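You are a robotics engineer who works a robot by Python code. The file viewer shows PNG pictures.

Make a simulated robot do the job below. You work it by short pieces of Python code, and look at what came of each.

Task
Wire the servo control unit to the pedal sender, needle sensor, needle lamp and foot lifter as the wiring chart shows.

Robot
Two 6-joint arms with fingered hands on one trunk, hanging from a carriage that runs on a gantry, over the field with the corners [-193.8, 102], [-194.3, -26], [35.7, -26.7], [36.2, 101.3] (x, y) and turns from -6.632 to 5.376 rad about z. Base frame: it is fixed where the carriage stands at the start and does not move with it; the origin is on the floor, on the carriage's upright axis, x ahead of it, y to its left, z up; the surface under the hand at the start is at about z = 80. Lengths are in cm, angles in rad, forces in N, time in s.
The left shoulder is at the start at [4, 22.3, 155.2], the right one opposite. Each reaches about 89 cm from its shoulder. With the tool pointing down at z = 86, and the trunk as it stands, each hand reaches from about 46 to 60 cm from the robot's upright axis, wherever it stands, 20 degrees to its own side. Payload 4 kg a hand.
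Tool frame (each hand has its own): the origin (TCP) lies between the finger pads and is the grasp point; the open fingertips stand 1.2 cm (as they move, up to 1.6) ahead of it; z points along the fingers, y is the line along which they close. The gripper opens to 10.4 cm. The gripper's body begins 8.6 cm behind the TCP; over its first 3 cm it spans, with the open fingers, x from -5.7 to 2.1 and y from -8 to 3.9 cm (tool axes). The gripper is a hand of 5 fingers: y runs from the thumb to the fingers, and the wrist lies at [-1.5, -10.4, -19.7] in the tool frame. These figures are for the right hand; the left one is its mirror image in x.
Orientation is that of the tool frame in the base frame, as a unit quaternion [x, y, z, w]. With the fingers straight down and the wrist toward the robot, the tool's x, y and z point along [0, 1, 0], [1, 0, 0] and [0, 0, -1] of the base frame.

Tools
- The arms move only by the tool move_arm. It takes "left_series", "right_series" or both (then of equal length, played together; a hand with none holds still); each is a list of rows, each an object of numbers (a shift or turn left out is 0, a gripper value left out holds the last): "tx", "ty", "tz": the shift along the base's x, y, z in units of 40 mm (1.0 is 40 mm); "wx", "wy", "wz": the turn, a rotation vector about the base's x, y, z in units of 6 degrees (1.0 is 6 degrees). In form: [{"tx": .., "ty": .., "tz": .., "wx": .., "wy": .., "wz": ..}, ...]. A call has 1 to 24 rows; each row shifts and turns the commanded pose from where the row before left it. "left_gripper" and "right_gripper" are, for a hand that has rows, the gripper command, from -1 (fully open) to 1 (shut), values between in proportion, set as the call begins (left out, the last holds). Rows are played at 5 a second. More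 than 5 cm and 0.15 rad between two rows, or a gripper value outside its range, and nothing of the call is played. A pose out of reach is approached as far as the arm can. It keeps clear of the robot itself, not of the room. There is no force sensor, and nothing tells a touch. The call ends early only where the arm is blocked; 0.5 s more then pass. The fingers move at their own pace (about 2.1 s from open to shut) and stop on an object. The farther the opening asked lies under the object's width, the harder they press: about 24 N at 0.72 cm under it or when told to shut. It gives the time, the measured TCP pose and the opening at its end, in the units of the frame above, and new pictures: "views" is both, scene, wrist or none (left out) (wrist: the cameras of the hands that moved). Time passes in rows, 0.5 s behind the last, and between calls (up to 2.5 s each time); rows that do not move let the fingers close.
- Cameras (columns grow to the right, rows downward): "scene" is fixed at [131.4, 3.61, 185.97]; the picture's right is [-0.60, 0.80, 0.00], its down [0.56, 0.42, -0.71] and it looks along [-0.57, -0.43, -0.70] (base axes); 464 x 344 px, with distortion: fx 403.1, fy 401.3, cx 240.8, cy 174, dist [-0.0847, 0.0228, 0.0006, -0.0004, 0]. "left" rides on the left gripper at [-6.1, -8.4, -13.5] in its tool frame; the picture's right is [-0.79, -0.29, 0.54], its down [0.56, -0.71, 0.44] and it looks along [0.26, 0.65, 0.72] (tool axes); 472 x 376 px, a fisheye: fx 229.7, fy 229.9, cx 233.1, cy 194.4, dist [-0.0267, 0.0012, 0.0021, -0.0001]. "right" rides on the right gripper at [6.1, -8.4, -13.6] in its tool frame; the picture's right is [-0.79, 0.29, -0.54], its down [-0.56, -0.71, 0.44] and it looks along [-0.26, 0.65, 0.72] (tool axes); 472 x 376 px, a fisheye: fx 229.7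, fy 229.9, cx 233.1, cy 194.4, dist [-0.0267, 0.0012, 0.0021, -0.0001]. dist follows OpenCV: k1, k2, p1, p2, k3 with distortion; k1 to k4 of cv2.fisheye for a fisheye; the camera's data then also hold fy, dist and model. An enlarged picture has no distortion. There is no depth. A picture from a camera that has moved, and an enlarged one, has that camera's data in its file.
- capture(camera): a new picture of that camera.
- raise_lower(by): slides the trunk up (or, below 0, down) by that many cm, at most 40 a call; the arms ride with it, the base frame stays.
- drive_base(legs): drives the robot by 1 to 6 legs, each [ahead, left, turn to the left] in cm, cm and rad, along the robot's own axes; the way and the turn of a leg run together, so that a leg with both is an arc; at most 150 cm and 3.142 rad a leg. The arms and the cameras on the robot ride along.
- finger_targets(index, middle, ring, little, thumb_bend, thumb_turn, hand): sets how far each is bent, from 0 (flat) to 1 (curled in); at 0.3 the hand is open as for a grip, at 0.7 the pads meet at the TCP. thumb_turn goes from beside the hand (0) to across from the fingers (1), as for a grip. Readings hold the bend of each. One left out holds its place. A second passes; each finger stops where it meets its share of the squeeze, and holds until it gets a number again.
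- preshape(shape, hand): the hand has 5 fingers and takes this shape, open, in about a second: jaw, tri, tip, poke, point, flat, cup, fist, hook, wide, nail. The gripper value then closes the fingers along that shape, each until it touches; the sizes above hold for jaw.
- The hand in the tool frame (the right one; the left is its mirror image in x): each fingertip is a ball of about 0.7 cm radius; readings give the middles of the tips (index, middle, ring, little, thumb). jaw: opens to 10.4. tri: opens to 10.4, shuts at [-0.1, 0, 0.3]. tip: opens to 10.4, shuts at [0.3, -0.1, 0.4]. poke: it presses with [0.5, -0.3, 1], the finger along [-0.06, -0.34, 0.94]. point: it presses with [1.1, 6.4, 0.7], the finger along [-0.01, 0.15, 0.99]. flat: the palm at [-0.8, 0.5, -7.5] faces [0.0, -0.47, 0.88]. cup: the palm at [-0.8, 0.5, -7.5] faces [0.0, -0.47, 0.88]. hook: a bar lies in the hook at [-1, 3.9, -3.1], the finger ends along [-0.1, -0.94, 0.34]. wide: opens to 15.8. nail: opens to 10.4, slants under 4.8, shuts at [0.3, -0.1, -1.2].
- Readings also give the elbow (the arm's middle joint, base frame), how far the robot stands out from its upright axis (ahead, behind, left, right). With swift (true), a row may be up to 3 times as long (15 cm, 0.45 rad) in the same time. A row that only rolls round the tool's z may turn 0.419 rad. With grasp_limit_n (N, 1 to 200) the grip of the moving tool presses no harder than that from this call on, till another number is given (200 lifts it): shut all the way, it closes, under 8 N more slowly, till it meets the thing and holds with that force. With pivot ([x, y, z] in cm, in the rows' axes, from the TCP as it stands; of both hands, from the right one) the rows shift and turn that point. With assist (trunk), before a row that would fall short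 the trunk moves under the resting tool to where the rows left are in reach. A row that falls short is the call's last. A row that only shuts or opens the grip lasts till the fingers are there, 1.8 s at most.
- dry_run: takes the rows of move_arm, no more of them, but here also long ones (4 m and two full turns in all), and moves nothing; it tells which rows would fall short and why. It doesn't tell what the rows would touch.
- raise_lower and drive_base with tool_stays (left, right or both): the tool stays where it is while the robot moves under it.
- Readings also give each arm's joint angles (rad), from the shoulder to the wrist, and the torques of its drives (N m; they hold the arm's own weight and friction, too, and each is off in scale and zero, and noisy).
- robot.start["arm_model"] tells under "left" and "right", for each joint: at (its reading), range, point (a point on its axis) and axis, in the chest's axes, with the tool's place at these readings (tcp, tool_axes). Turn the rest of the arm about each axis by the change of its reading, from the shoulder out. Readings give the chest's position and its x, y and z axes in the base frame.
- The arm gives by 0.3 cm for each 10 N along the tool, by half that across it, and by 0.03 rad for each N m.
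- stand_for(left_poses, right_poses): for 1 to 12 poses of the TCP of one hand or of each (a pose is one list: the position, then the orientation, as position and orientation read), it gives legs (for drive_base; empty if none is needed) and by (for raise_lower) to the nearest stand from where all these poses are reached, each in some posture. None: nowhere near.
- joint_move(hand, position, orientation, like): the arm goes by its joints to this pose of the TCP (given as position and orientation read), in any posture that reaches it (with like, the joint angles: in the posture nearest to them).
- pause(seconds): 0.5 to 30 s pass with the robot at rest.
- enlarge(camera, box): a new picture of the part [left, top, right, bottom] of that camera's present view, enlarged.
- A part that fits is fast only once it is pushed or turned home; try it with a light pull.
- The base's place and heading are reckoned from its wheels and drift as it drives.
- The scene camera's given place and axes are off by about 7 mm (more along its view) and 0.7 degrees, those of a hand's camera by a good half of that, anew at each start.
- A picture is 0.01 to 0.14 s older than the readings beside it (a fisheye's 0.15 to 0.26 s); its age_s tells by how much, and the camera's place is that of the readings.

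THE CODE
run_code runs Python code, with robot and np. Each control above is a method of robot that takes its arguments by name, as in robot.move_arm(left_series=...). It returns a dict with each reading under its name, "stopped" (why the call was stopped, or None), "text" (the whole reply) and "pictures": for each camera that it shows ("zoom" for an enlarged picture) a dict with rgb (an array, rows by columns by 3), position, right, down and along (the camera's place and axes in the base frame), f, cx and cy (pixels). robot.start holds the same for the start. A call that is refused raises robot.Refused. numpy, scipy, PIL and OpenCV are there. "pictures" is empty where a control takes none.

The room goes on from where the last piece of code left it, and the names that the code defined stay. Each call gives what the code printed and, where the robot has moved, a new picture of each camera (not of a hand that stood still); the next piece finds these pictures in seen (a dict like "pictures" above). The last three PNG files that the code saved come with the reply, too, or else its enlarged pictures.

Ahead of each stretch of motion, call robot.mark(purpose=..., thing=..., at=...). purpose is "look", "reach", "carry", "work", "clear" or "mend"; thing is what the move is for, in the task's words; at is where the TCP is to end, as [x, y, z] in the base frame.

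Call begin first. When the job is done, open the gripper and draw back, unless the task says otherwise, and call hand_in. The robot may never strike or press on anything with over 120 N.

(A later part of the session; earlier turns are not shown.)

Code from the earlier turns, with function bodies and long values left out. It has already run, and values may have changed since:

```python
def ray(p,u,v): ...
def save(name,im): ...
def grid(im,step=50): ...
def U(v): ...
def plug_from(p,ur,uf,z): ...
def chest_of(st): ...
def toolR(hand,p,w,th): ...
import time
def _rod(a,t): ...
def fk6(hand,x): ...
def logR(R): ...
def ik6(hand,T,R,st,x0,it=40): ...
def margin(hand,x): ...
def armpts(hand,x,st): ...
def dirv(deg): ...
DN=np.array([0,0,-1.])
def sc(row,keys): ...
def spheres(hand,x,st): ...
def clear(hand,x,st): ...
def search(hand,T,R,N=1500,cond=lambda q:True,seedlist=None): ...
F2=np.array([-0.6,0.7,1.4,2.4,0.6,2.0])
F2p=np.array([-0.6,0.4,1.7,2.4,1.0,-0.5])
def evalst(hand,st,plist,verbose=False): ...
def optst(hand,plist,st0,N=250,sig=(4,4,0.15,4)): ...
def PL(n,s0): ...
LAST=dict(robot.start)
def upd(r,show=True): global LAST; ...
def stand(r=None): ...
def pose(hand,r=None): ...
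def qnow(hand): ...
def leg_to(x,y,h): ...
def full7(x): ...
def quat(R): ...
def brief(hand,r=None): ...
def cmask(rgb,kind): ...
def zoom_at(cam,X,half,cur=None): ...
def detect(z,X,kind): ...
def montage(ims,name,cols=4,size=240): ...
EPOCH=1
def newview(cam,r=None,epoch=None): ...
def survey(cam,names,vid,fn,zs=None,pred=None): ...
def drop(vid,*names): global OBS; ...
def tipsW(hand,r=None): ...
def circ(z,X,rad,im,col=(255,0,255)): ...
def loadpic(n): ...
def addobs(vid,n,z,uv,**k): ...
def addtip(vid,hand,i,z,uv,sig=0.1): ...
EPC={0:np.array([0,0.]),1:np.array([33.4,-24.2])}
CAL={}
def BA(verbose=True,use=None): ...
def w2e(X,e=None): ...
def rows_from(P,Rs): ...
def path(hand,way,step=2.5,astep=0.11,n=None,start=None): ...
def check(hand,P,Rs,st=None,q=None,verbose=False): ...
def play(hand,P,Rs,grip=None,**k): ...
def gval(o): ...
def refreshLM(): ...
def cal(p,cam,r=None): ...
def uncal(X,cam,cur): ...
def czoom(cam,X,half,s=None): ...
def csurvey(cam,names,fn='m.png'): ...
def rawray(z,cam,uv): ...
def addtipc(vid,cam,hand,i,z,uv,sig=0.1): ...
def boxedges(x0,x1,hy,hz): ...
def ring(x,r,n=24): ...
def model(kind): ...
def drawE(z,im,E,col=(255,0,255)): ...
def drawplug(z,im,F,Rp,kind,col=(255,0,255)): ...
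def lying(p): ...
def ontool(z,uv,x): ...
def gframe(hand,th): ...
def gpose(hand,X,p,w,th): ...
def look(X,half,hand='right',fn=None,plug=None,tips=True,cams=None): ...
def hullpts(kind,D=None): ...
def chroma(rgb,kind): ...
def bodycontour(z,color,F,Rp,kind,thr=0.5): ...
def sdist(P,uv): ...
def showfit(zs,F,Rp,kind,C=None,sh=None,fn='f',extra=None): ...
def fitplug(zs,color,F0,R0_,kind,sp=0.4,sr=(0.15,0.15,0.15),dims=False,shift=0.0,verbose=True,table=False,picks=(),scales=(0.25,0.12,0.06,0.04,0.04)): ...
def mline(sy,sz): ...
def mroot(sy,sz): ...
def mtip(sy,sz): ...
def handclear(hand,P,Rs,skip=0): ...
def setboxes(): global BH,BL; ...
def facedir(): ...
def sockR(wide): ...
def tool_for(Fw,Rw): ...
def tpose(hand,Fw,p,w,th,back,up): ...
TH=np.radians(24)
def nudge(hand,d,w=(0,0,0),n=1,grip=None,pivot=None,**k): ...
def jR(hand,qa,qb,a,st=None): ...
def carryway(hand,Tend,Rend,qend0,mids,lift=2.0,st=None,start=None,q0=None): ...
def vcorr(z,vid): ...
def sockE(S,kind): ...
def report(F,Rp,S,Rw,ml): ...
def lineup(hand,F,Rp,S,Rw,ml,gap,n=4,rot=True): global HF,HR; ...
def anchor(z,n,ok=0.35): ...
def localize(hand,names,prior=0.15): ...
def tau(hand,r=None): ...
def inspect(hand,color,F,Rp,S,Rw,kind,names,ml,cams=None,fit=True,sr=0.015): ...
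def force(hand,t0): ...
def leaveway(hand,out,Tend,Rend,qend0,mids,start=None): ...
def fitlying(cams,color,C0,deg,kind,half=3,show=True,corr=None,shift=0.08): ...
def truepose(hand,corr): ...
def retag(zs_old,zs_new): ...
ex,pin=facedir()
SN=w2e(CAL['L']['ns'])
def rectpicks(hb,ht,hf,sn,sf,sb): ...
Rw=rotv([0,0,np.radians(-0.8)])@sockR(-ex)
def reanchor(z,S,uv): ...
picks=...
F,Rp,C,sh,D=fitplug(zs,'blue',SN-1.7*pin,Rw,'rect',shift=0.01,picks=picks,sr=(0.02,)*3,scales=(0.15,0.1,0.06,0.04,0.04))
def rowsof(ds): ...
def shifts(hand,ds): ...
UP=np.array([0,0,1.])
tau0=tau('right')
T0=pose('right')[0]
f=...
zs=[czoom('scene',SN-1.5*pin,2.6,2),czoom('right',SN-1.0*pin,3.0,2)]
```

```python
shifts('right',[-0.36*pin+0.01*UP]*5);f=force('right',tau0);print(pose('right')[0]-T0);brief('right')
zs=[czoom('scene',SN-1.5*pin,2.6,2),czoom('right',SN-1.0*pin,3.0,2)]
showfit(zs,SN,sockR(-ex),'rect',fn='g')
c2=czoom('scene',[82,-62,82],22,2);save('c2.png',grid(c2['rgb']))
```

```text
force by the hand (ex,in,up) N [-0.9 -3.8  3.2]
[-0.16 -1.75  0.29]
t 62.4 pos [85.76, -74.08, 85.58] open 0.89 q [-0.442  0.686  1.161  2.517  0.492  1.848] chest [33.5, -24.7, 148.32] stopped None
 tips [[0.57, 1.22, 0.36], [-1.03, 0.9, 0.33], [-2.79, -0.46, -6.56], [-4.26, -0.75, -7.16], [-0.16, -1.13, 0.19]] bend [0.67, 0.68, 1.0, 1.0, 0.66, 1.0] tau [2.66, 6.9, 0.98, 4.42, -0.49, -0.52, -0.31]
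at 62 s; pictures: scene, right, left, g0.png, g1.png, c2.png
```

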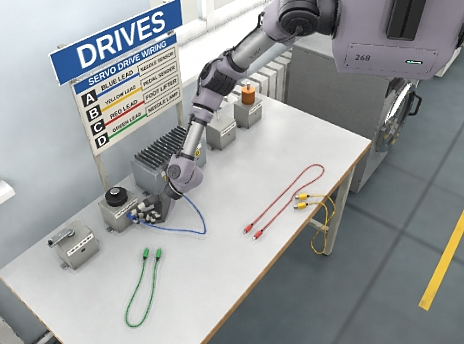

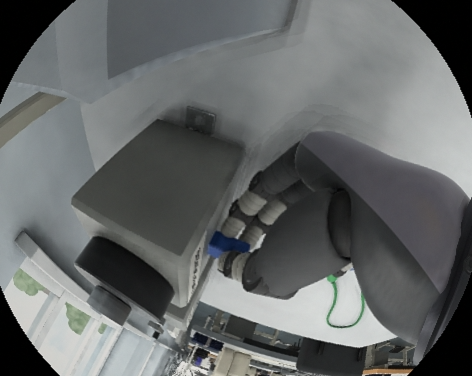

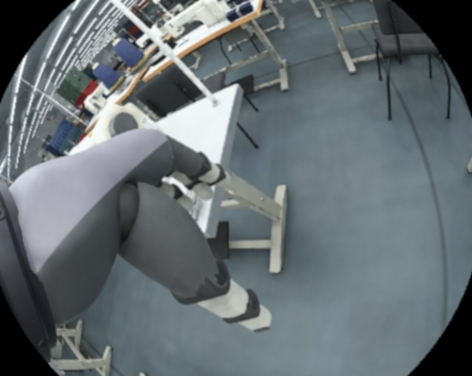

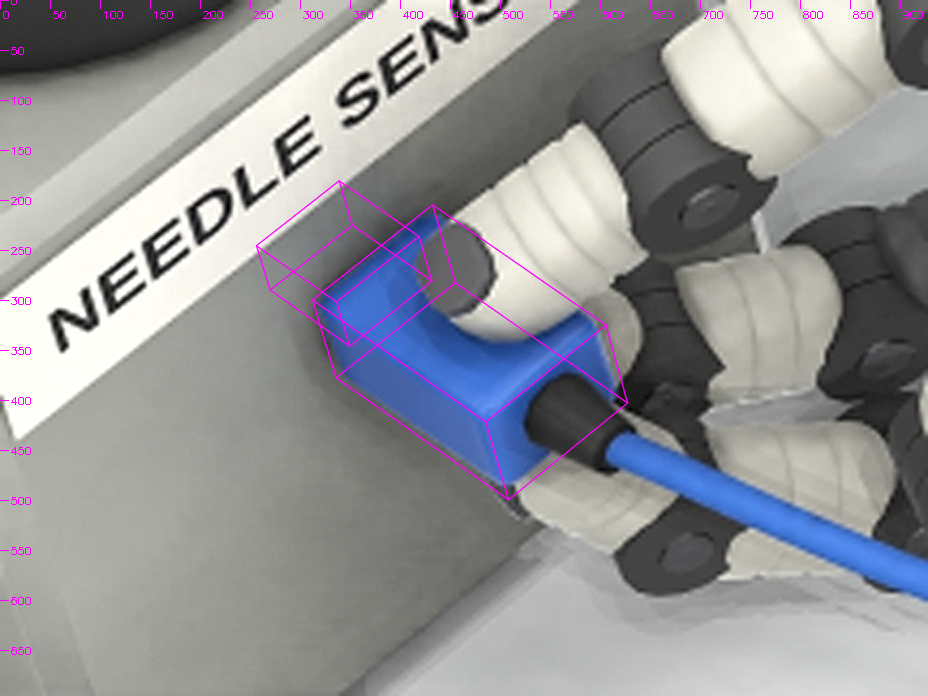

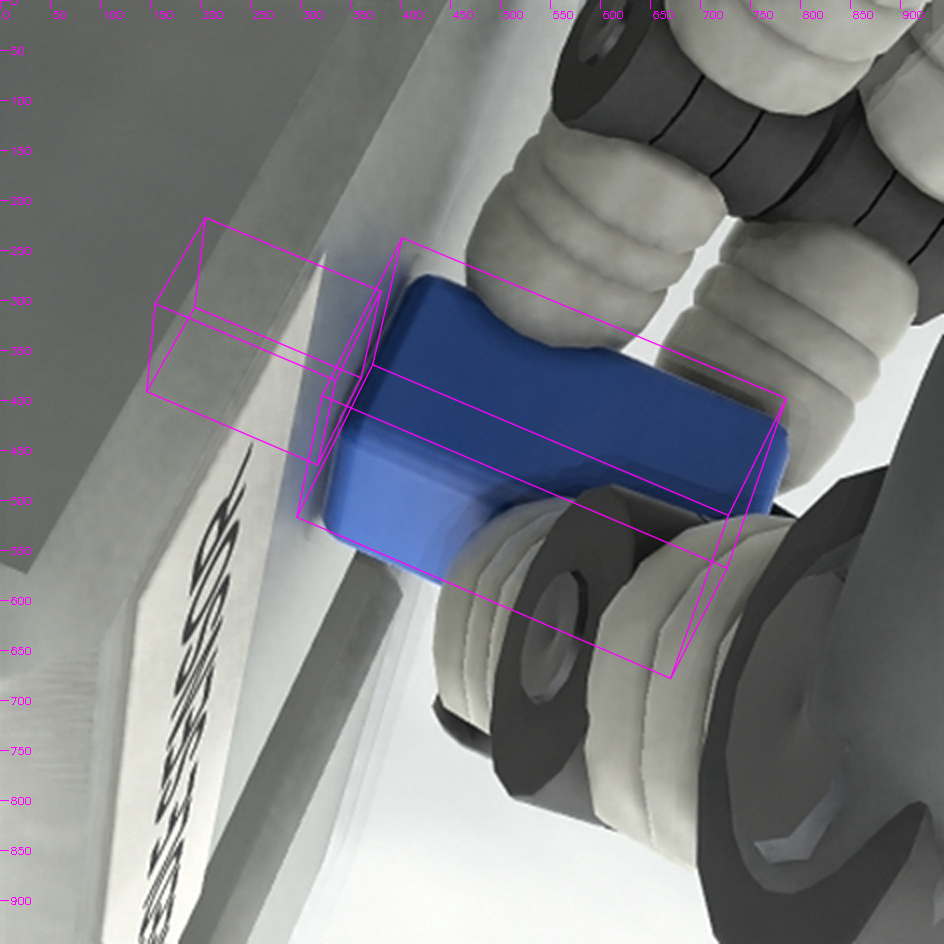

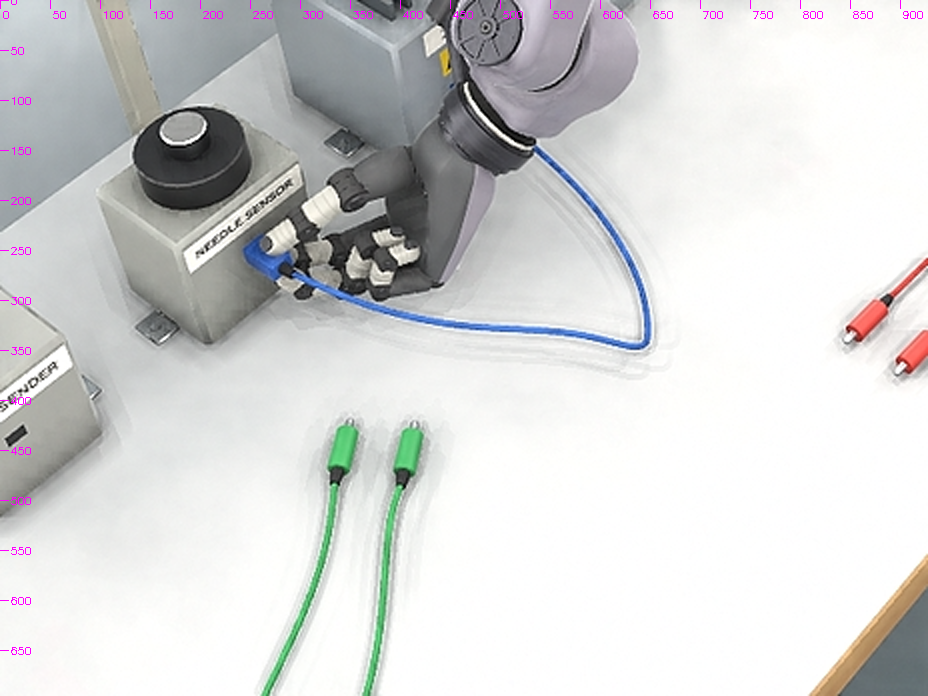

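```python
Fy1,dy1=fitlying(('scene',),'yellow',w2e(CAL['L']['y1']),-43,'rect',show=False)
Fy2,dy2=fitlying(('scene',),'yellow',w2e(CAL['L']['y2']),-35,'rect',show=False)
setboxes();SB=w2e(CAL['L']['B']);SP=w2e(CAL['L']['ped'])
HF,HR=np.array([1.33,-0.03,1.36]),toolR('right',[1,0,0],DN,TH).T@np.eye(3)
HRn=HR.copy();HFn=HF.copy();print(HR)
def inspose(n,S,s0=F2): 
    return [(n,*tool_for(S+1.0*pin,sockR(-ex)),s0),(n+'p',*tool_for(S-4*pin+0.6*UP,sockR(-ex)),s0)]
def pickpose(n,F,d,s0=F2p):
    T,R=tpose('right',F,dirv(d),DN,TH,1.66,0.2);return [(n,T,R,s0),(n+'h',T+4*UP,R,s0)]
t0=time.time()
stY=optst('right',pickpose('y1',Fy1,dy1)+pickpose('y2',Fy2,dy2)+inspose('B',SB),(28,-5,0.17,142),N=300)
stY1=optst('right',pickpose('y1',Fy1,dy1)+pickpose('y2',Fy2,dy2),(30,0,0,150),N=120)
stB=optst('right',inspose('B',SB),(28,-15,0.3,145),N=120)
stP=optst('right',inspose('P',SP),(35,-25.5,1.16,142),N=150)
print(time.time()-t0)
```

```text
fit F [ 42.762 -37.753  80.991] axis [ 0.757 -0.654  0.   ] wide [0.001 0.002 1.   ] drot [-0.1 -0.   2.2] sd [0.11 0.09 0.03] [0.6 0.4 0.9] shift [-0.    0.01] inl [0.44] 
front [ 42.762 -37.753  80.991] yaw -40.8
fit F [ 46.745 -35.787  80.99 ] axis [ 0.832 -0.555  0.001] wide [0.002 0.004 1.   ] drot [-0.3 -0.1  1.3] sd [0.11 0.09 0.03] [0.5 0.4 0.8] shift [-0.    0.01] inl [0.52] 
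front [ 46.745 -35.787  80.99 ] yaw -33.7
[[ 0.914  0.     0.407]
 [ 0.    -1.     0.   ]
 [ 0.407  0.    -0.914]]
stand [ 26.531 -11.45    0.364 143.885] score 0.29
   y1 [-0.734 -0.056  1.937  2.477  1.647 -0.278] 8.9 10.9 table {'sh': [38.0, -31.0, 144.0], 'el': [18.0, -36.0, 116.0], 'fe': [44.0, -27.0, 102.0], 'wr': [41.0, -23.0, 99.0]}
   y1h [-0.796 -0.07   2.099  2.458  1.719 -0.348] 7.6 14.8 table {'sh': [38.0, -31.0, 144.0], 'el': [16.0, -37.0, 118.0], 'fe': [44.0, -27.0, 107.0], 'wr': [41.0, -23.0, 103.0]}
   y2 [-0.674 -0.093  1.929  2.391  1.61  -0.412] 9.0 11.3 table {'sh': [38.0, -31.0, 144.0], 'el': [19.0, -35.0, 115.0], 'fe': [46.0, -25.0, 103.0], 'wr': [43.0, -21.0, 99.0]}
   y2h [-0.732 -0.115  2.09   2.368  1.674 -0.495] 7.8 15.2 table {'sh': [38.0, -31.0, 144.0], 'el': [18.0, -35.0, 116.0], 'fe': [46.0, -25.0, 107.0], 'wr': [43.0, -21.0, 103.0]}
   B [-0.799  0.794  1.29   1.985  0.435  2.546] 3.5 4.1 ctl {'sh': [38.0, -31.0, 144.0], 'el': [33.0, -59.0, 125.0], 'fe': [49.0, -62.0, 99.0], 'wr': [45.0, -66.0, 96.0]}
   Bp [-0.85   0.8    1.466  2.197  0.535  2.321] 4.8 7.9 shade {'sh': [38.0, -31.0, 144.0], 'el': [32.0, -60.0, 126.0], 'fe': [49.0, -58.0, 100.0], 'wr': [45.0, -61.0, 96.0]}
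stand [ 35.      9.991  -0.55  159.125] score 0.46
   y1 [-0.109  0.11   1.     2.278  0.839 -0.659] 6.0 10.9 table {'sh': [27.0, -11.0, 159.0], 'el': [24.0, -14.0, 125.0], 'fe': [42.0, -27.0, 103.0], 'wr': [41.0, -23.0, 99.0]}
   y1h [-0.225  0.136  1.272  2.398  0.95  -0.803] 7.7 14.8 table {'sh': [27.0, -11.0, 159.0], 'el': [20.0, -13.0, 125.0], 'fe': [41.0, -27.0, 107.0], 'wr': [41.0, -23.0, 103.0]}
   y2 [-0.087  0.059  0.991  2.201  0.785 -0.723] 5.5 11.3 table {'sh': [27.0, -11.0, 159.0], 'el': [26.0, -13.0, 125.0], 'fe': [44.0, -26.0, 103.0], 'wr': [43.0, -21.0, 99.0]}
   y2h [-0.203  0.08   1.266  2.335  0.886 -0.889] 7.1 15.2 table {'sh': [27.0, -11.0, 159.0], 'el': [22.0, -11.0, 125.0], 'fe': [43.0, -26.0, 107.0], 'wr': [43.0, -21.0, 103.0]}
stand [ 20.133 -24.902   0.501 147.468] score 0.42
   B [-0.701  0.643  1.389  2.275  0.583  2.154] 5.2 4.2 ctl {'sh': [34.0, -43.0, 147.0], 'el': [31.0, -68.0, 124.0], 'fe': [49.0, -64.0, 100.0], 'wr': [45.0, -66.0, 96.0]}
   Bp [-0.7    0.598  1.511  2.351  0.671  2.005] 6.1 7.1 shade {'sh': [34.0, -43.0, 147.0], 'el': [30.0, -67.0, 124.0], 'fe': [49.0, -60.0, 101.0], 'wr': [45.0, -61.0, 96.0]}
stand [ 35.    -25.5     1.113 143.358] score 0.20
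   P [-0.675  0.782  0.665  2.323  0.346  2.801] 2.6 4.0 ns {'sh': [57.0, -32.0, 143.0], 'el': [73.0, -54.0, 122.0], 'fe': [90.0, -61.0, 98.0], 'wr': [86.0, -66.0, 96.0]}
   Pp [-0.795  0.85   0.94   2.66   0.51   2.553] 5.2 8.7 table {'sh': [57.0, -32.0, 143.0], 'el': [74.0, -56.0, 125.0], 'fe': [90.0, -57.0, 99.0], 'wr': [86.0, -61.0, 96.0]}
7.5176074504852295
at 62 s; pictures: 373_zoom.png, 375_zoom.png
```

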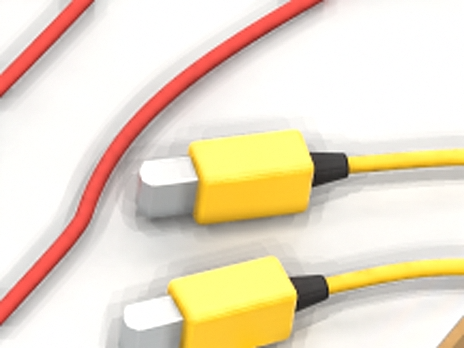

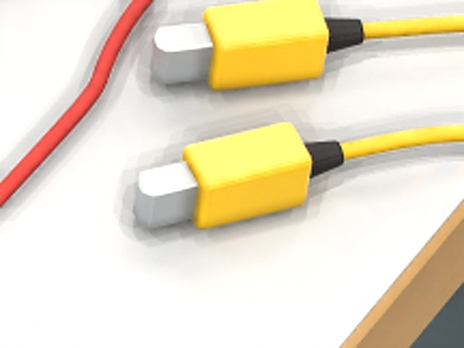

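```python
stY=np.array([26.0,-12.0,0.37,144.0])
evalst('right',stY,pickpose('y1',Fy1,dy1)+pickpose('y2',Fy2,dy2)+inspose('B',SB),True)
def ride(T,R,s_from,s_to):
    c0,R0_=chest_of(s_from);c1,R1=chest_of(s_to);return c1+R1@R0_.T@(np.array(T)-c0),R1@R0_.T@R
Tg,Rg=tpose('right',Fy1,dirv(dy1),DN,TH,1.66,0.2)
Te,Re=ride(Tg+5*UP,Rg,stY,stand());print(Tg,Te)
T,R=pose('right');out=np.array([-3.0,0.9,0.1]);T1=T+out
mids=[(0.06,T1+[-1,1.2,3.5]),(0.2,T1+[-4,4,7.2]),(0.5,np.r_[(T1+0.5*(Te-T1))[:2],93.5]),(0.8,np.r_[(T1+0.82*(Te-T1))[:2],92.5])]
way=leaveway('right',out,Te,Re,F2p,mids)
P,Rs=path('right',way,step=3.0,astep=0.118);q=check('right',P,Rs,verbose=True);hc=handclear('right',P,Rs);print(hc)
```

```text
y1 [-0.718 -0.065  1.929  2.47   1.655 -0.28 ] 8.9 10.9 table {'sh': [38.0, -31.0, 144.0], 'el': [18.0, -37.0, 116.0], 'fe': [44.0, -27.0, 102.0], 'wr': [41.0, -23.0, 99.0]}
   y1h [-0.779 -0.081  2.091  2.449  1.727 -0.353] 7.7 14.8 table {'sh': [38.0, -31.0, 144.0], 'el': [16.0, -37.0, 117.0], 'fe': [44.0, -27.0, 107.0], 'wr': [41.0, -23.0, 103.0]}
   y2 [-0.658 -0.101  1.919  2.385  1.617 -0.413] 9.0 11.3 table {'sh': [38.0, -31.0, 144.0], 'el': [19.0, -35.0, 115.0], 'fe': [46.0, -25.0, 103.0], 'wr': [43.0, -21.0, 99.0]}
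   y2h [-0.715 -0.125  2.08   2.359  1.681 -0.497] 7.9 15.2 table {'sh': [38.0, -31.0, 144.0], 'el': [17.0, -35.0, 116.0], 'fe': [46.0, -25.0, 107.0], 'wr': [43.0, -21.0, 103.0]}
   B [-0.794  0.793  1.296  2.014  0.438  2.516] 3.6 4.1 ctl {'sh': [38.0, -31.0, 144.0], 'el': [33.0, -60.0, 125.0], 'fe': [49.0, -62.0, 99.0], 'wr': [45.0, -66.0, 96.0]}
   Bp [-0.841  0.796  1.469  2.216  0.539  2.298] 4.9 7.9 shade {'sh': [38.0, -31.0, 144.0], 'el': [32.0, -60.0, 126.0], 'fe': [49.0, -58.0, 100.0], 'wr': [45.0, -61.0, 96.0]}
[ 41.508 -36.709  81.62 ] [ 52.496 -46.84   90.94 ]
[ 85.8 -74.1  85.6] [-0.445  0.686  1.167  2.519  0.496  1.846] 4.9 (np.float64(5.435518595749042), 'ctl', np.int64(17))
[ 83.9 -73.6  85.6] [-0.496  0.676  1.227  2.495  0.532  1.877] 5.2 (np.float64(5.871503531425216), 'ctl', np.int64(17))
[ 82.7 -73.1  85.7] [-0.531  0.668  1.274  2.485  0.563  1.884] 5.4 (np.float64(6.402284760169917), 'ctl', np.int64(17))
[ 82.2 -72.5  87.4] [-0.592  0.704  1.379  2.559  0.64   1.802] 6.3 (np.float64(7.065874457437897), 'ctl', np.int64(17))
[ 81.6 -71.8  89.6] [-0.66   0.752  1.499  2.633  0.737  1.721] 7.3 (np.float64(8.074817559134864), 'ctl', np.int64(17))
[ 80.6 -70.8  91.4] [-0.72   0.789  1.608  2.691  0.84   1.623] 8.1 (np.float64(9.58428445577896), 'ctl', np.int64(17))
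[ 79.2 -69.6  92.7] [-0.765  0.804  1.702  2.722  0.94   1.523] 8.7 (np.float64(11.294626701103496), 'ctl', np.int64(17))
[ 77.6 -68.2  93. ] [-0.786  0.786  1.765  2.74   1.016  1.405] 8.9 (np.float64(12.9263574668587), 'ctl', np.int64(17))
[ 75.7 -66.6  93.2] [-0.806  0.752  1.83   2.749  1.095  1.28 ] 9.0 (np.float64(13.545761776487026), 'sign', np.int64(6))
[ 73.4 -64.7  93.4] [-0.823  0.699  1.895  2.738  1.175  1.147] 8.9 (np.float64(14.141903679220079), 'sign', np.int64(6))
[ 71.1 -62.8  93.4] [-0.835  0.626  1.954  2.707  1.25   1.005] 8.8 (np.float64(15.162679998197646), 'sign', np.int64(6))
[ 68.8 -61.   93.5] [-0.844  0.54   2.003  2.658  1.317  0.857] 8.6 (np.float64(15.407763394976762), 'shade', np.int64(9))
[ 66.7 -59.2  93.5] [-0.851  0.463  2.046  2.628  1.374  0.71 ] 8.5 (np.float64(15.082955835548617), 'shade', np.int64(9))
[ 64.7 -57.5  93.4] [-0.855  0.395  2.085  2.619  1.428  0.564] 8.3 (np.float64(15.119330255419086), 'shade', np.int64(6))
[ 62.7 -55.8  93.2] [-0.855  0.317  2.113  2.594  1.477  0.419] 8.1 (np.float64(15.158505172298739), 'shade', np.int64(6))
[ 60.9 -54.2  93. ] [-0.852  0.234  2.132  2.556  1.52   0.277] 7.9 (np.float64(15.538938767951478), 'shade', np.int64(6))
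[ 59.2 -52.7  92.7] [-0.846  0.152  2.142  2.509  1.558  0.144] 7.8 (np.float64(16.36984309967407), 'shade', np.int64(6))
[ 57.7 -51.4  92.5] [-0.84   0.078  2.147  2.466  1.59   0.022] 7.7 (np.float64(17.50807051268041), 'shade', np.int64(6))
[ 56.4 -50.2  92.2] [-0.835  0.035  2.154  2.464  1.624 -0.078] 7.6 (np.float64(18.332317016964826), 'shade', np.int64(6))
[ 55.2 -49.2  91.9] [-0.827 -0.004  2.154  2.46   1.656 -0.168] 7.5 (np.float64(19.10630728192229), 'shade', np.int64(6))
[ 54.1 -48.3  91.5] [-0.817 -0.037  2.149  2.454  1.688 -0.247] 7.4 (np.float64(19.795515762238267), 'shade', np.int64(6))
[ 53.2 -47.5  91.2] [-0.805 -0.065  2.14   2.448  1.717 -0.315] 7.4 (np.float64(20.024607830594245), 'table', np.int64(17))
[ 52.5 -46.8  90.9] [-0.794 -0.087  2.13   2.442  1.743 -0.372] 7.4 (np.float64(19.89312830370795), 'table', np.int64(17))
rows 22 margin 0.11 sv 4.9 clear 5.4 ctl max dq 0.15 end q [-0.794 -0.087  2.13   2.442  1.743 -0.372]
[(0.8, 'ctl', 11), (1.1, 'table', 1), (1.2, 'table', 1), (2.8, 'ctl', 11), (4.0, 'ctl', 0), (4.4, 'ctl', 0), (5.2, 'ctl', 0), (5.8, 'ctl', 7), (7.2, 'ctl', 7), (8.4, 'table', 6), (8.6, 'table', 6), (8.8, 'table', 6), (9.1, 'table', 6), (9.5, 'table', 6), (9.8, 'table', 6), (10.1, 'table', 6), (10.4, 'table', 6), (10.7, 'table', 6), (11.1, 'table', 6), (11.3, 'table', 6), (11.5, 'table', 6), (11.7, 'table', 6), (11.8, 'table', 5)]
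at 62 s; pictures: none, as the robot has not moved
```

```python
robot.mark(purpose='clear',thing='blue plug in needle sensor',at=T1.tolist())
nudge('right',[0,0,0],grip=gval(2.4));brief('right')
robot.mark(purpose='reach',thing='yellow lead, first plug',at=Tg.tolist())
way=leaveway('right',out,Te,Re,F2p,mids);P,Rs=path('right',way,step=3.0,astep=0.118)
play('right',P,Rs);brief('right')
def drive_to(x,y,h):
    global EPOCH
    s=stand();r0=LAST['robot x, y, heading']
    leg=leg_to(r0[0]+x-s[0],r0[1]+y-s[1],r0[2]+h-s[2]);print('leg',np.round(leg,2))
    r=upd(robot.drive_base(legs=[leg]));newepoch();print(stand(),r['robot x, y, heading']);return r
def newepoch():
    global EPOCH
    e=EPOCH;EPOCH=max(EPC)+1;EPC[EPOCH]=np.array(stand()[:2]);pe=CAL['E'][e];d=EPC[EPOCH]-EPC[e]
    CAL['E']=np.vstack([CAL['E'],pe+[-d[1]*pe[2],d[0]*pe[2],0]])
drive_to(*stY[:3])
upd(robot.raise_lower(by=float(stY[3]-stand()[3])));brief('right')
```

```text
t 63.9 pos [85.94, -73.83, 85.55] open 2.48 q [-0.443  0.684  1.168  2.515  0.494  1.848] chest [33.47, -24.52, 148.33] stopped None
 tips [[0.72, 1.86, 0.42], [-0.95, 1.95, 0.4], [-2.61, -0.87, -5.53], [-4.25, -0.92, -6.33], [-0.01, -2.04, 0.25]] bend [0.61, 0.61, 0.96, 0.97, 0.6, 1.0] tau [0.56, 7.48, 0.94, 2.4, -0.39, 0.39, -0.08]
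t 68.7 pos [52.25, -46.83, 91.05] open 2.48 q [-0.799 -0.082  2.133  2.447  1.744 -0.37 ] chest [33.46, -24.51, 148.33] stopped None
 tips [[0.72, 1.86, 0.42], [-0.95, 1.95, 0.4], [-2.59, -0.71, -5.53], [-4.16, -0.83, -6.3], [-0.01, -2.04, 0.25]] bend [0.61, 0.61, 0.95, 0.96, 0.6, 1.0] tau [-3.96, -1.34, 0.88, 4.82, -0.09, 0.66, -0.07]
leg [-1.36 14.52 -0.15]
(26.04, -11.91, 0.36860261966953345, 148.17) [25.91, -11.9, 0.366]
t 71.5 pos [41.37, -36.88, 86.86] open 2.48 q [-0.798 -0.082  2.131  2.447  1.742 -0.368] chest [26.11, -11.99, 144.25] stopped None
 tips [[0.72, 1.86, 0.42], [-0.95, 1.95, 0.4], [-2.59, -0.71, -5.53], [-4.16, -0.83, -6.3], [-0.01, -2.04, 0.25]] bend [0.61, 0.61, 0.95, 0.96, 0.6, 1.0] tau [-4.22, -1.11, 0.95, 5.09, 0.04, 0.49, -0.04]
at 71 s; pictures: scene, right, left
```

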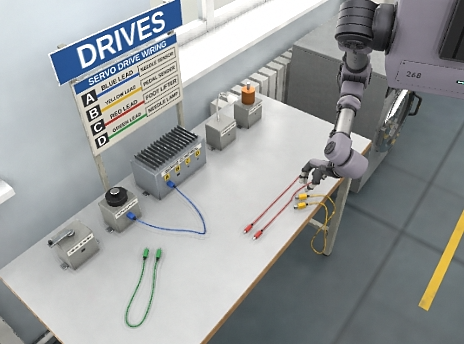

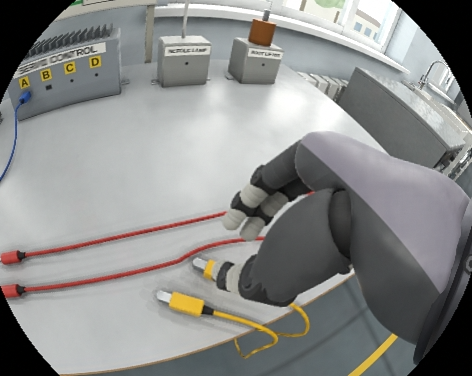

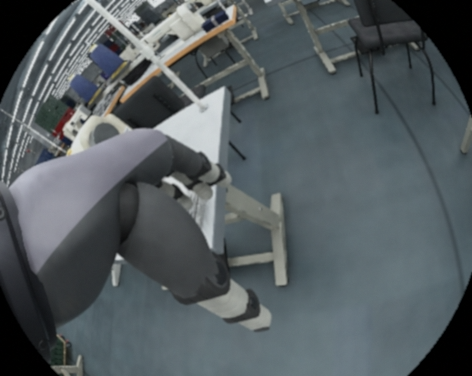

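```python
refreshLM();v7=csurvey('right',['B','C','D','lA','lB','lC','lD','lamp','lift','y2']);BA(1);print(CAL['V'][v7])
setboxes();ex,pin=facedir()
corr=lambda z:vcorr(z,v7)
Fy1,dy1=fitlying(('scene','right'),'yellow',w2e(CAL['L']['y1']),dy1,'rect',corr=corr,half=3.5)
Tt,Rt=truepose('right',corr)
```

```text
cost 34.6 worst [(3, 'tip4', 0.217), (1, 'tip4', 0.177), (0, 'tip0', 0.161), (0, 'g1', 0.111), (0, 'g2', 0.106), (1, 'tip0', 0.07), (0, 'tip0', 0.061), (0, 'tip4', 0.059)]
scene [ 0.066 -0.181 -0.283] [-0.058  0.549  0.239] sd [0.351 0.412 0.345] [0.122 0.085 0.192]
right [-0.084  0.791  0.706] [ 0.322  0.09  -0.197] sd [0.058 0.068 0.073] [0.094 0.074 0.147]
left [-0.  0. -0.] [ 0.  0. -0.] sd [0.35 0.35 0.35] [0.344 0.344 0.344]
drift [ 0.05  -0.016  0.   ] sd [0.207 0.181 0.004]
table 80.13 +- 0.07 socket z 85.42
[-0.     0.     0.029 -0.001  0.002  0.   ]
fit F [ 42.679 -37.808  80.972] axis [ 0.747 -0.665 -0.001] wide [0.004 0.003 1.   ] drot [-0.3  0.  -0.8] sd [0.06 0.06 0.03] [0.5 0.4 0.8] shift [-0.04  0.04  0.05  0.01] inl [0.45, 0.58] 
front [ 42.679 -37.808  80.972] yaw -41.7
true-read [-0.03  0.03 -0.11] [-0.06  0.1  -0.04]
at 71 s; pictures: m.png, f0.png, f1.png
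```

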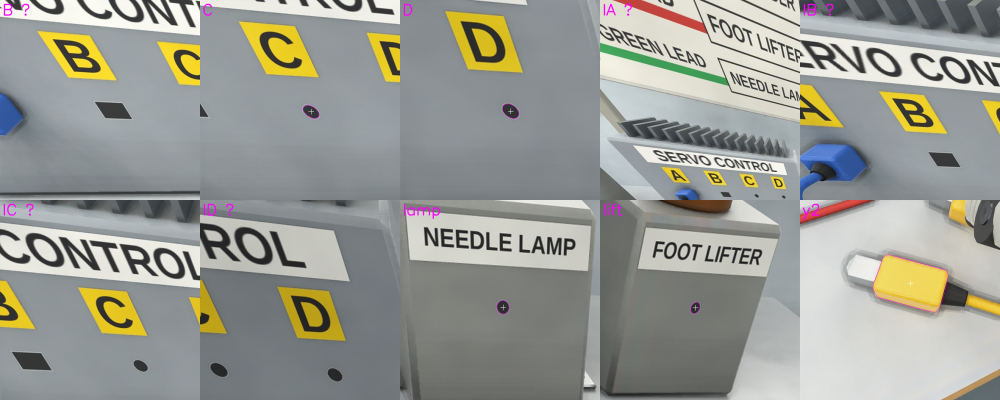

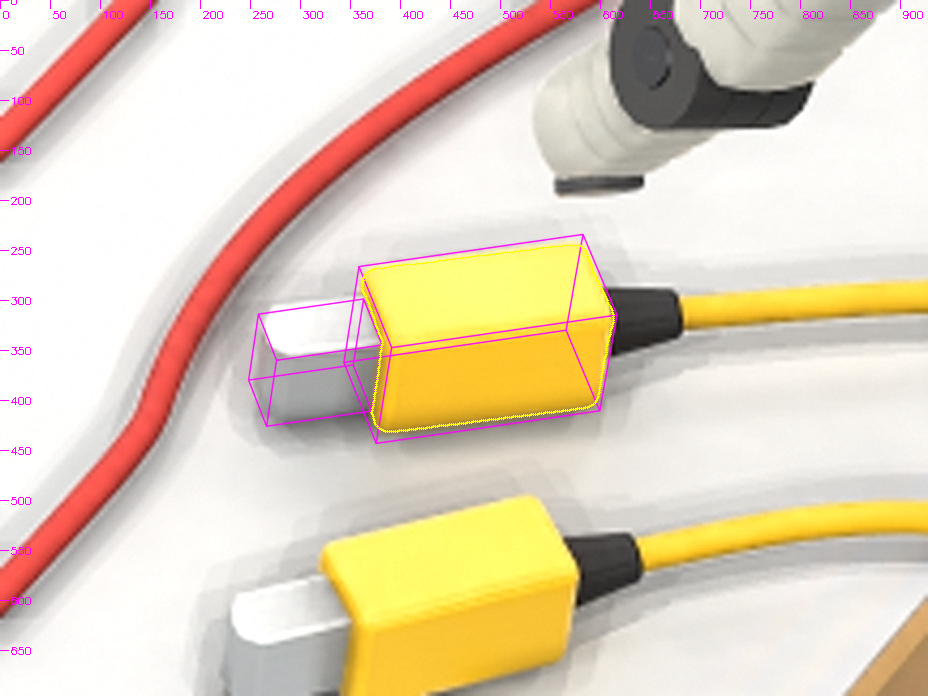

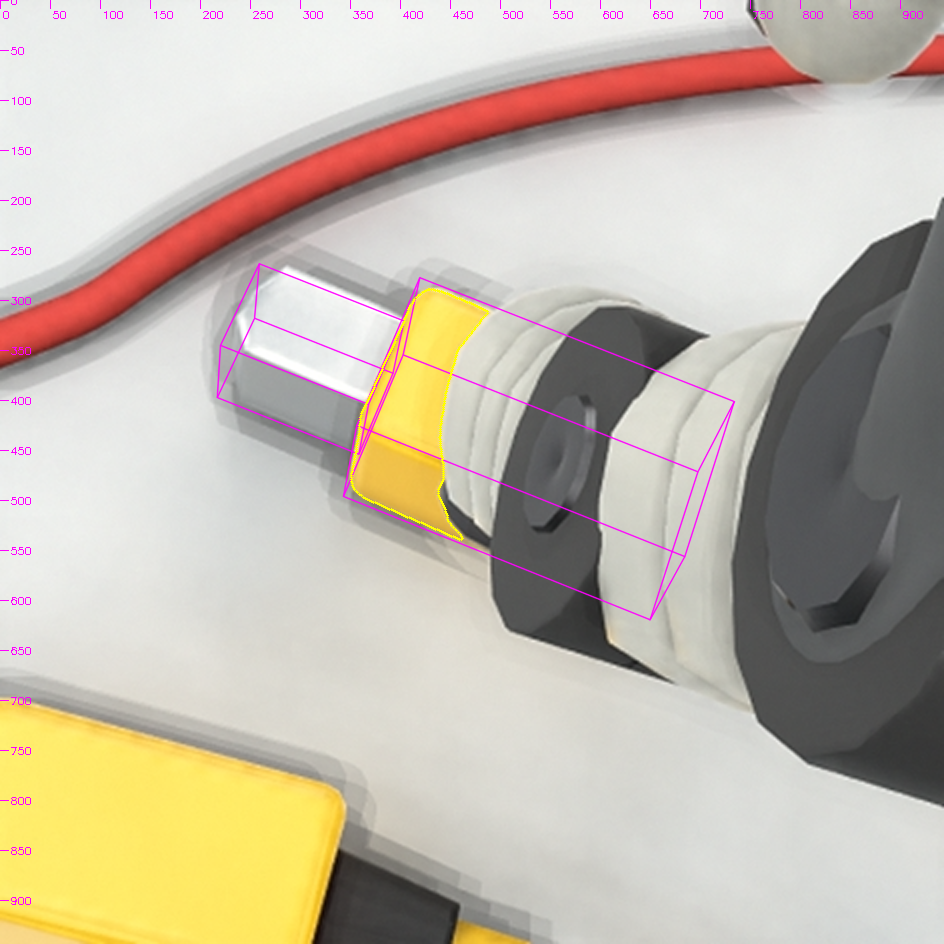

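```python
Tg,Rg=tpose('right',Fy1,dirv(dy1),DN,TH,1.68,0.2);print(Tg)
P,Rs=path('right',[(Tg+2.2*UP,Rg),(Tg,Rg)],n=7,start=(Tt,Rt));play('right',P,Rs);brief('right')
zz=look(Fy1-1.4*dirv(dy1)+[0,0,0.5],3.2,tips=False,fn='u')
```

```text
[ 41.425 -36.732  81.6  ]
t 73.4 pos [41.45, -36.82, 81.65] open 2.48 q [-0.712 -0.059  1.92   2.48   1.663 -0.264] chest [26.11, -12.0, 144.24] stopped None
 tips [[0.72, 1.86, 0.42], [-0.95, 1.95, 0.4], [-2.59, -0.71, -5.53], [-4.16, -0.83, -6.3], [-0.01, -2.04, 0.25]] bend [0.61, 0.61, 0.95, 0.96, 0.6, 1.0] tau [-3.41, -1.61, 0.84, 4.82, 0.07, 0.81, -0.11]
at 73 s; pictures: scene, right, u_scene.png, u_right.png
```

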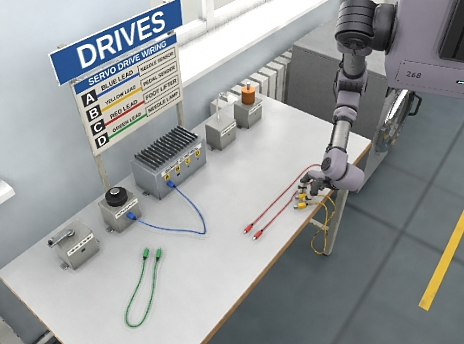

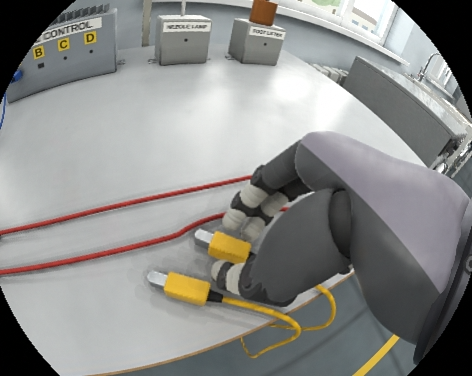

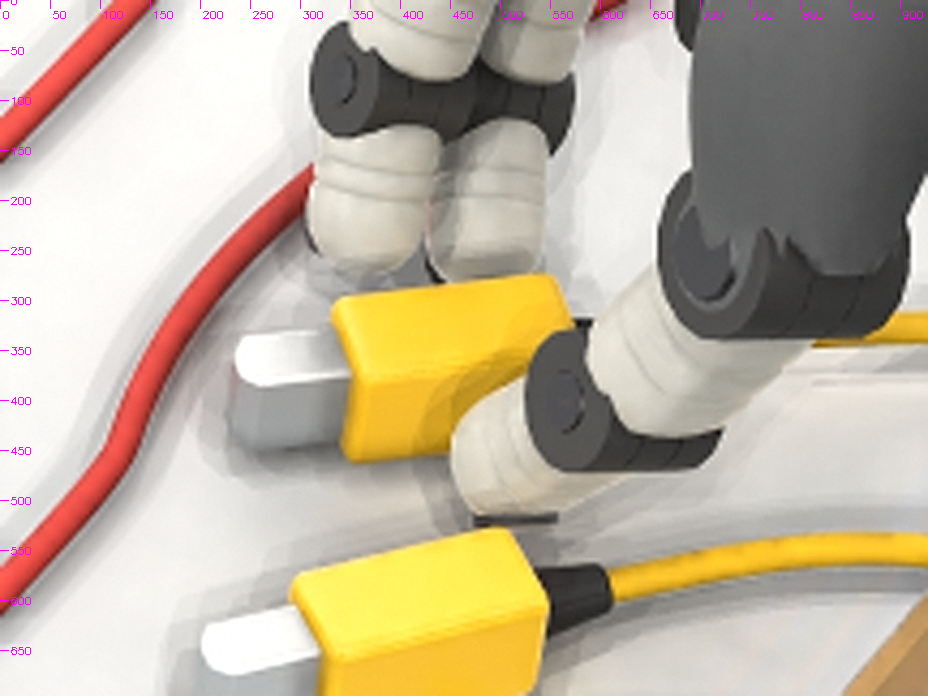

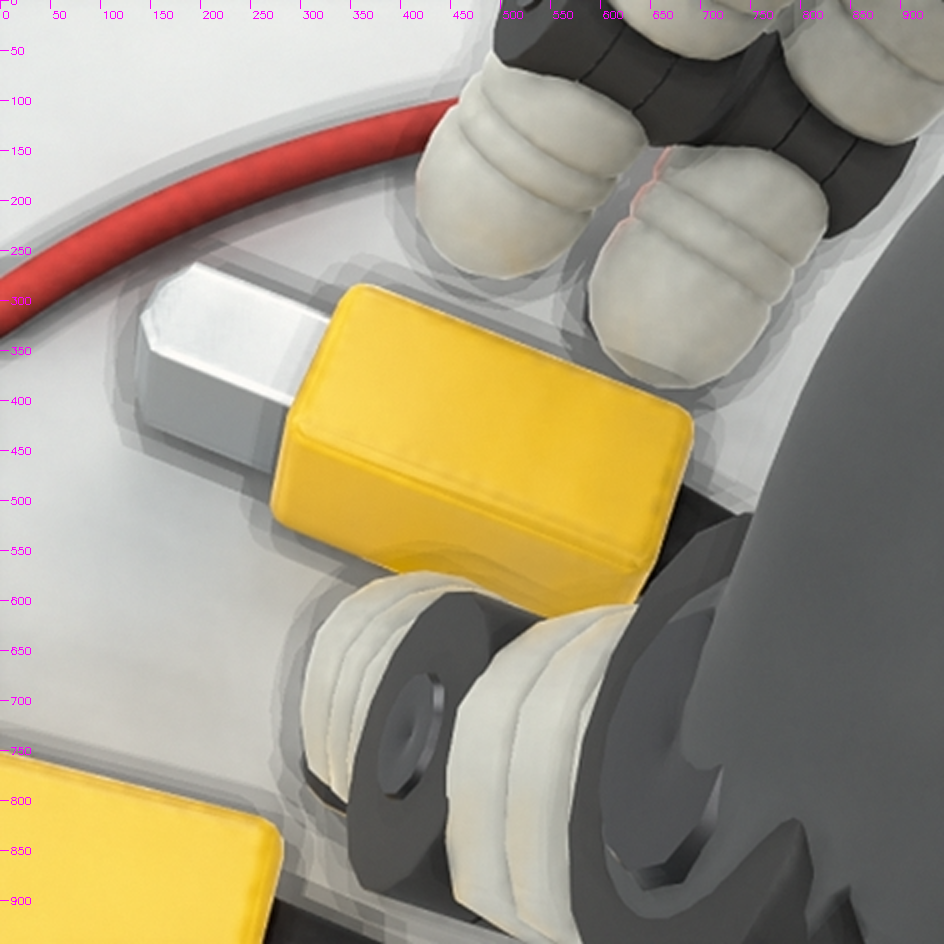

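```python
upd(robot.move_arm(right_series=[{'tx':0}]*3,right_gripper=1.0));brief('right')
HF,HR=HFn.copy(),HRn.copy();SB=w2e(CAL['L']['B']);T,R=pose('right')
Tp,Rpre=tool_for(SB-pin*(1.3+2.5)+0.6*UP,sockR(-ex));Ti,Ri=tool_for(SB,sockR(-ex))
mids=[(0.12,[42.5,-40,87]),(0.3,[45,-47,89]),(0.55,[52,-56,89]),(0.8,[59,-63.5,88]),(0.95,[62,-68,86.8])]
way=carryway('right',Tp,Rpre,F2,mids)
P,Rs=path('right',way,step=1.7,astep=0.1);q=check('right',P,Rs);hc=handclear('right',P,Rs);print(min(hc),len(P))
k=int(np.argmin(np.abs(P[:,1]+51)));print(k,P[k])
robot.mark(purpose='carry',thing='yellow lead to socket B',at=Ti.tolist())
if q is not None:
    play('right',P[:k+1],Rs[:k+1]);brief('right')
    c2=czoom('scene',[44,-35,74],22,2);save('c2.png',grid(c2['rgb']))
```

```text
t 75.1 pos [41.44, -36.81, 81.67] open 0.88 q [-0.712 -0.061  1.922  2.48   1.663 -0.264] chest [26.11, -12.0, 144.24] stopped None
 tips [[0.62, 1.08, 0.45], [-0.98, 1.1, 0.35], [-2.68, -0.71, -6.1], [-4.27, -0.91, -6.73], [-0.03, -1.25, 0.24]] bend [0.67, 0.68, 0.99, 1.0, 0.65, 1.0] tau [-3.98, -1.74, 0.89, 4.71, 0.06, 0.52, -0.1]
rows 32 margin 0.20 sv 4.8 clear 7.7 shade max dq 0.11 end q [-0.832  0.79   1.453  2.2    0.528  2.307]
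(1.5, 'table', 1) 33
14 [ 47.22  -50.452  89.   ]
t 78.4 pos [47.23, -50.51, 89.04] open 0.84 q [-0.958  0.279  2.049  2.393  1.318  0.681] chest [26.1, -12.0, 144.24] stopped None
 tips [[0.66, 1.04, 0.41], [-0.98, 1.1, 0.35], [-2.75, -0.47, -6.49], [-4.31, -0.69, -7.06], [-0.03, -1.25, 0.24]] bend [0.67, 0.68, 1.0, 1.0, 0.65, 1.0] tau [-7.15, 0.82, 0.77, 4.7, -0.41, 0.59, -0.12]
at 79 s; pictures: scene, right, c2.png
```

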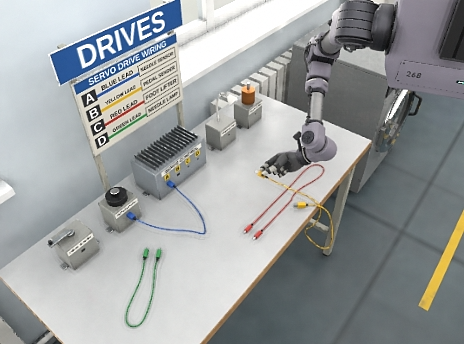

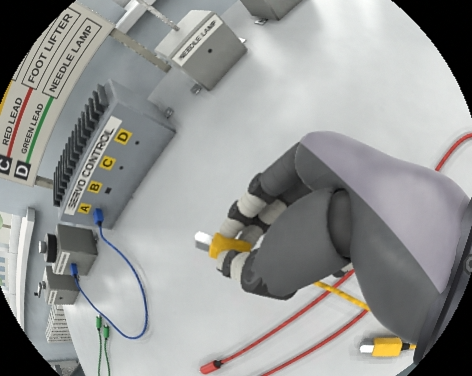

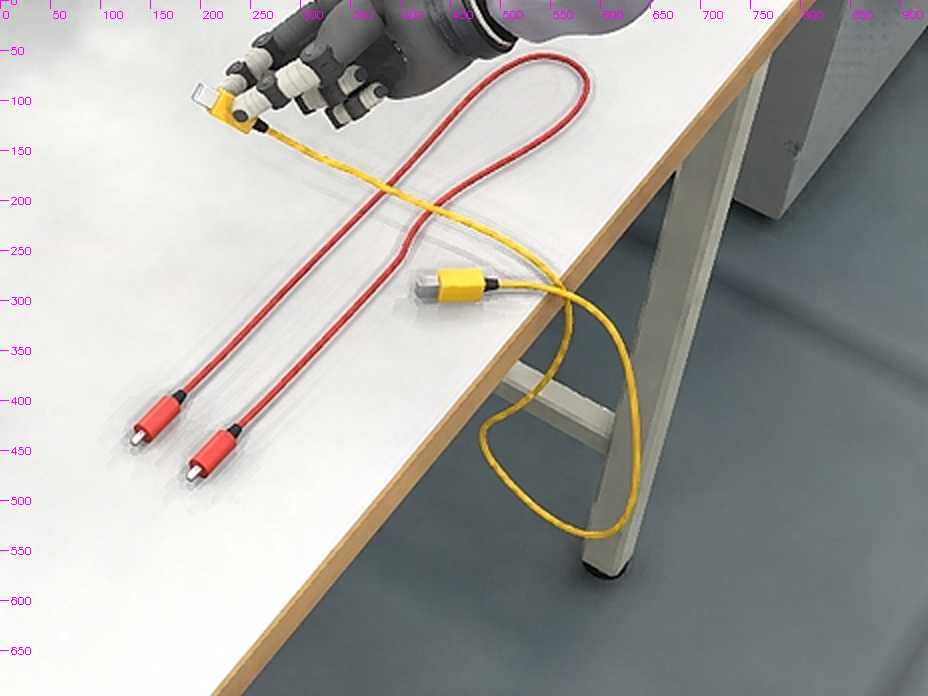

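```python
Fy2,dy2=fitlying(('scene',),'yellow',w2e(CAL['L']['y2']),-52,'rect',show=False)
k2=k+8;print(P[k2])
play('right',P[k:k2+1],Rs[k:k2+1]);brief('right')
Fy2,dy2=fitlying(('scene',),'yellow',Fy2-1.39*dirv(dy2),dy2,'rect',show=False)
c2=czoom('scene',[46,-37,76],20,2);save('c2.png',grid(c2['rgb']))
```

```text
fit F [ 46.219 -36.224  80.977] axis [ 0.647 -0.762  0.001] wide [0.004 0.004 1.   ] drot [-0.3 -0.   2.3] sd [0.11 0.09 0.03] [0.6 0.4 0.9] shift [0.   0.01] inl [0.46] 
front [ 46.219 -36.224  80.977] yaw -49.7
[ 56.08  -60.25   88.595]
t 81.0 pos [56.3, -60.11, 88.77] open 0.72 q [-0.922  0.627  1.824  2.416  0.997  1.454] chest [26.11, -11.99, 144.24] stopped None
 tips [[0.66, 1.04, 0.41], [-1.06, 0.99, 0.38], [-2.72, -0.4, -6.48], [-4.31, -0.69, -7.06], [0.05, -1.3, 0.22]] bend [0.67, 0.68, 1.0, 1.0, 0.65, 1.0] tau [-5.61, 3.57, 0.78, 3.34, -0.44, 0.76, -0.15]
fit F [ 45.636 -36.442  80.986] axis [ 0.195 -0.981  0.   ] wide [-0.006 -0.001  1.   ] drot [  0.3  -0.1 -29.1] sd [0.11 0.09 0.03] [0.6 0.4 1. ] shift [-0.   -0.05] inl [0.32] 
front [ 45.636 -36.442  80.986] yaw -78.7
at 82 s; pictures: scene, right, c2.png
```

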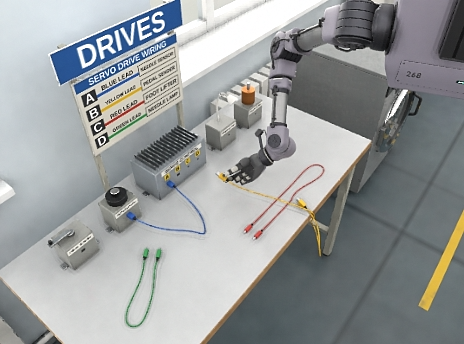

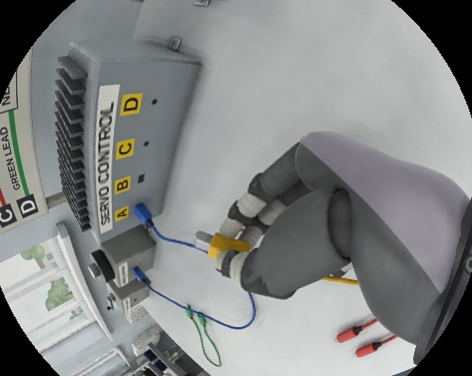

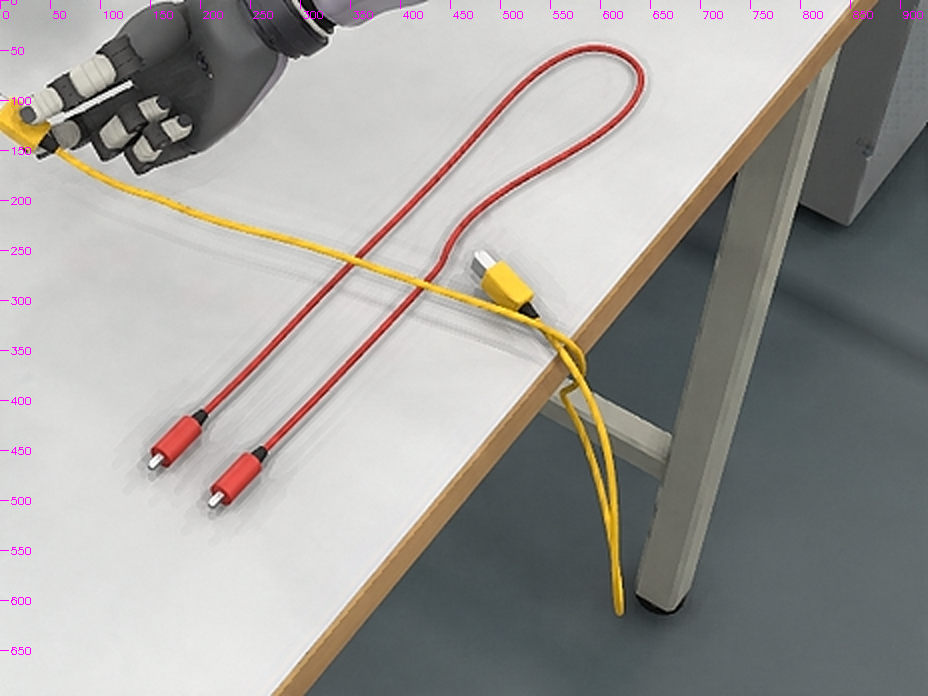

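```python
c2=czoom('scene',[45,-31,78],8,2);save('c2.png',grid(c2['rgb']))
c3=czoom('scene',[45,-29,68],14,2);save('c3.png',grid(c3['rgb']))
```

```text
at 82 s; pictures: c2.png, c3.png
```

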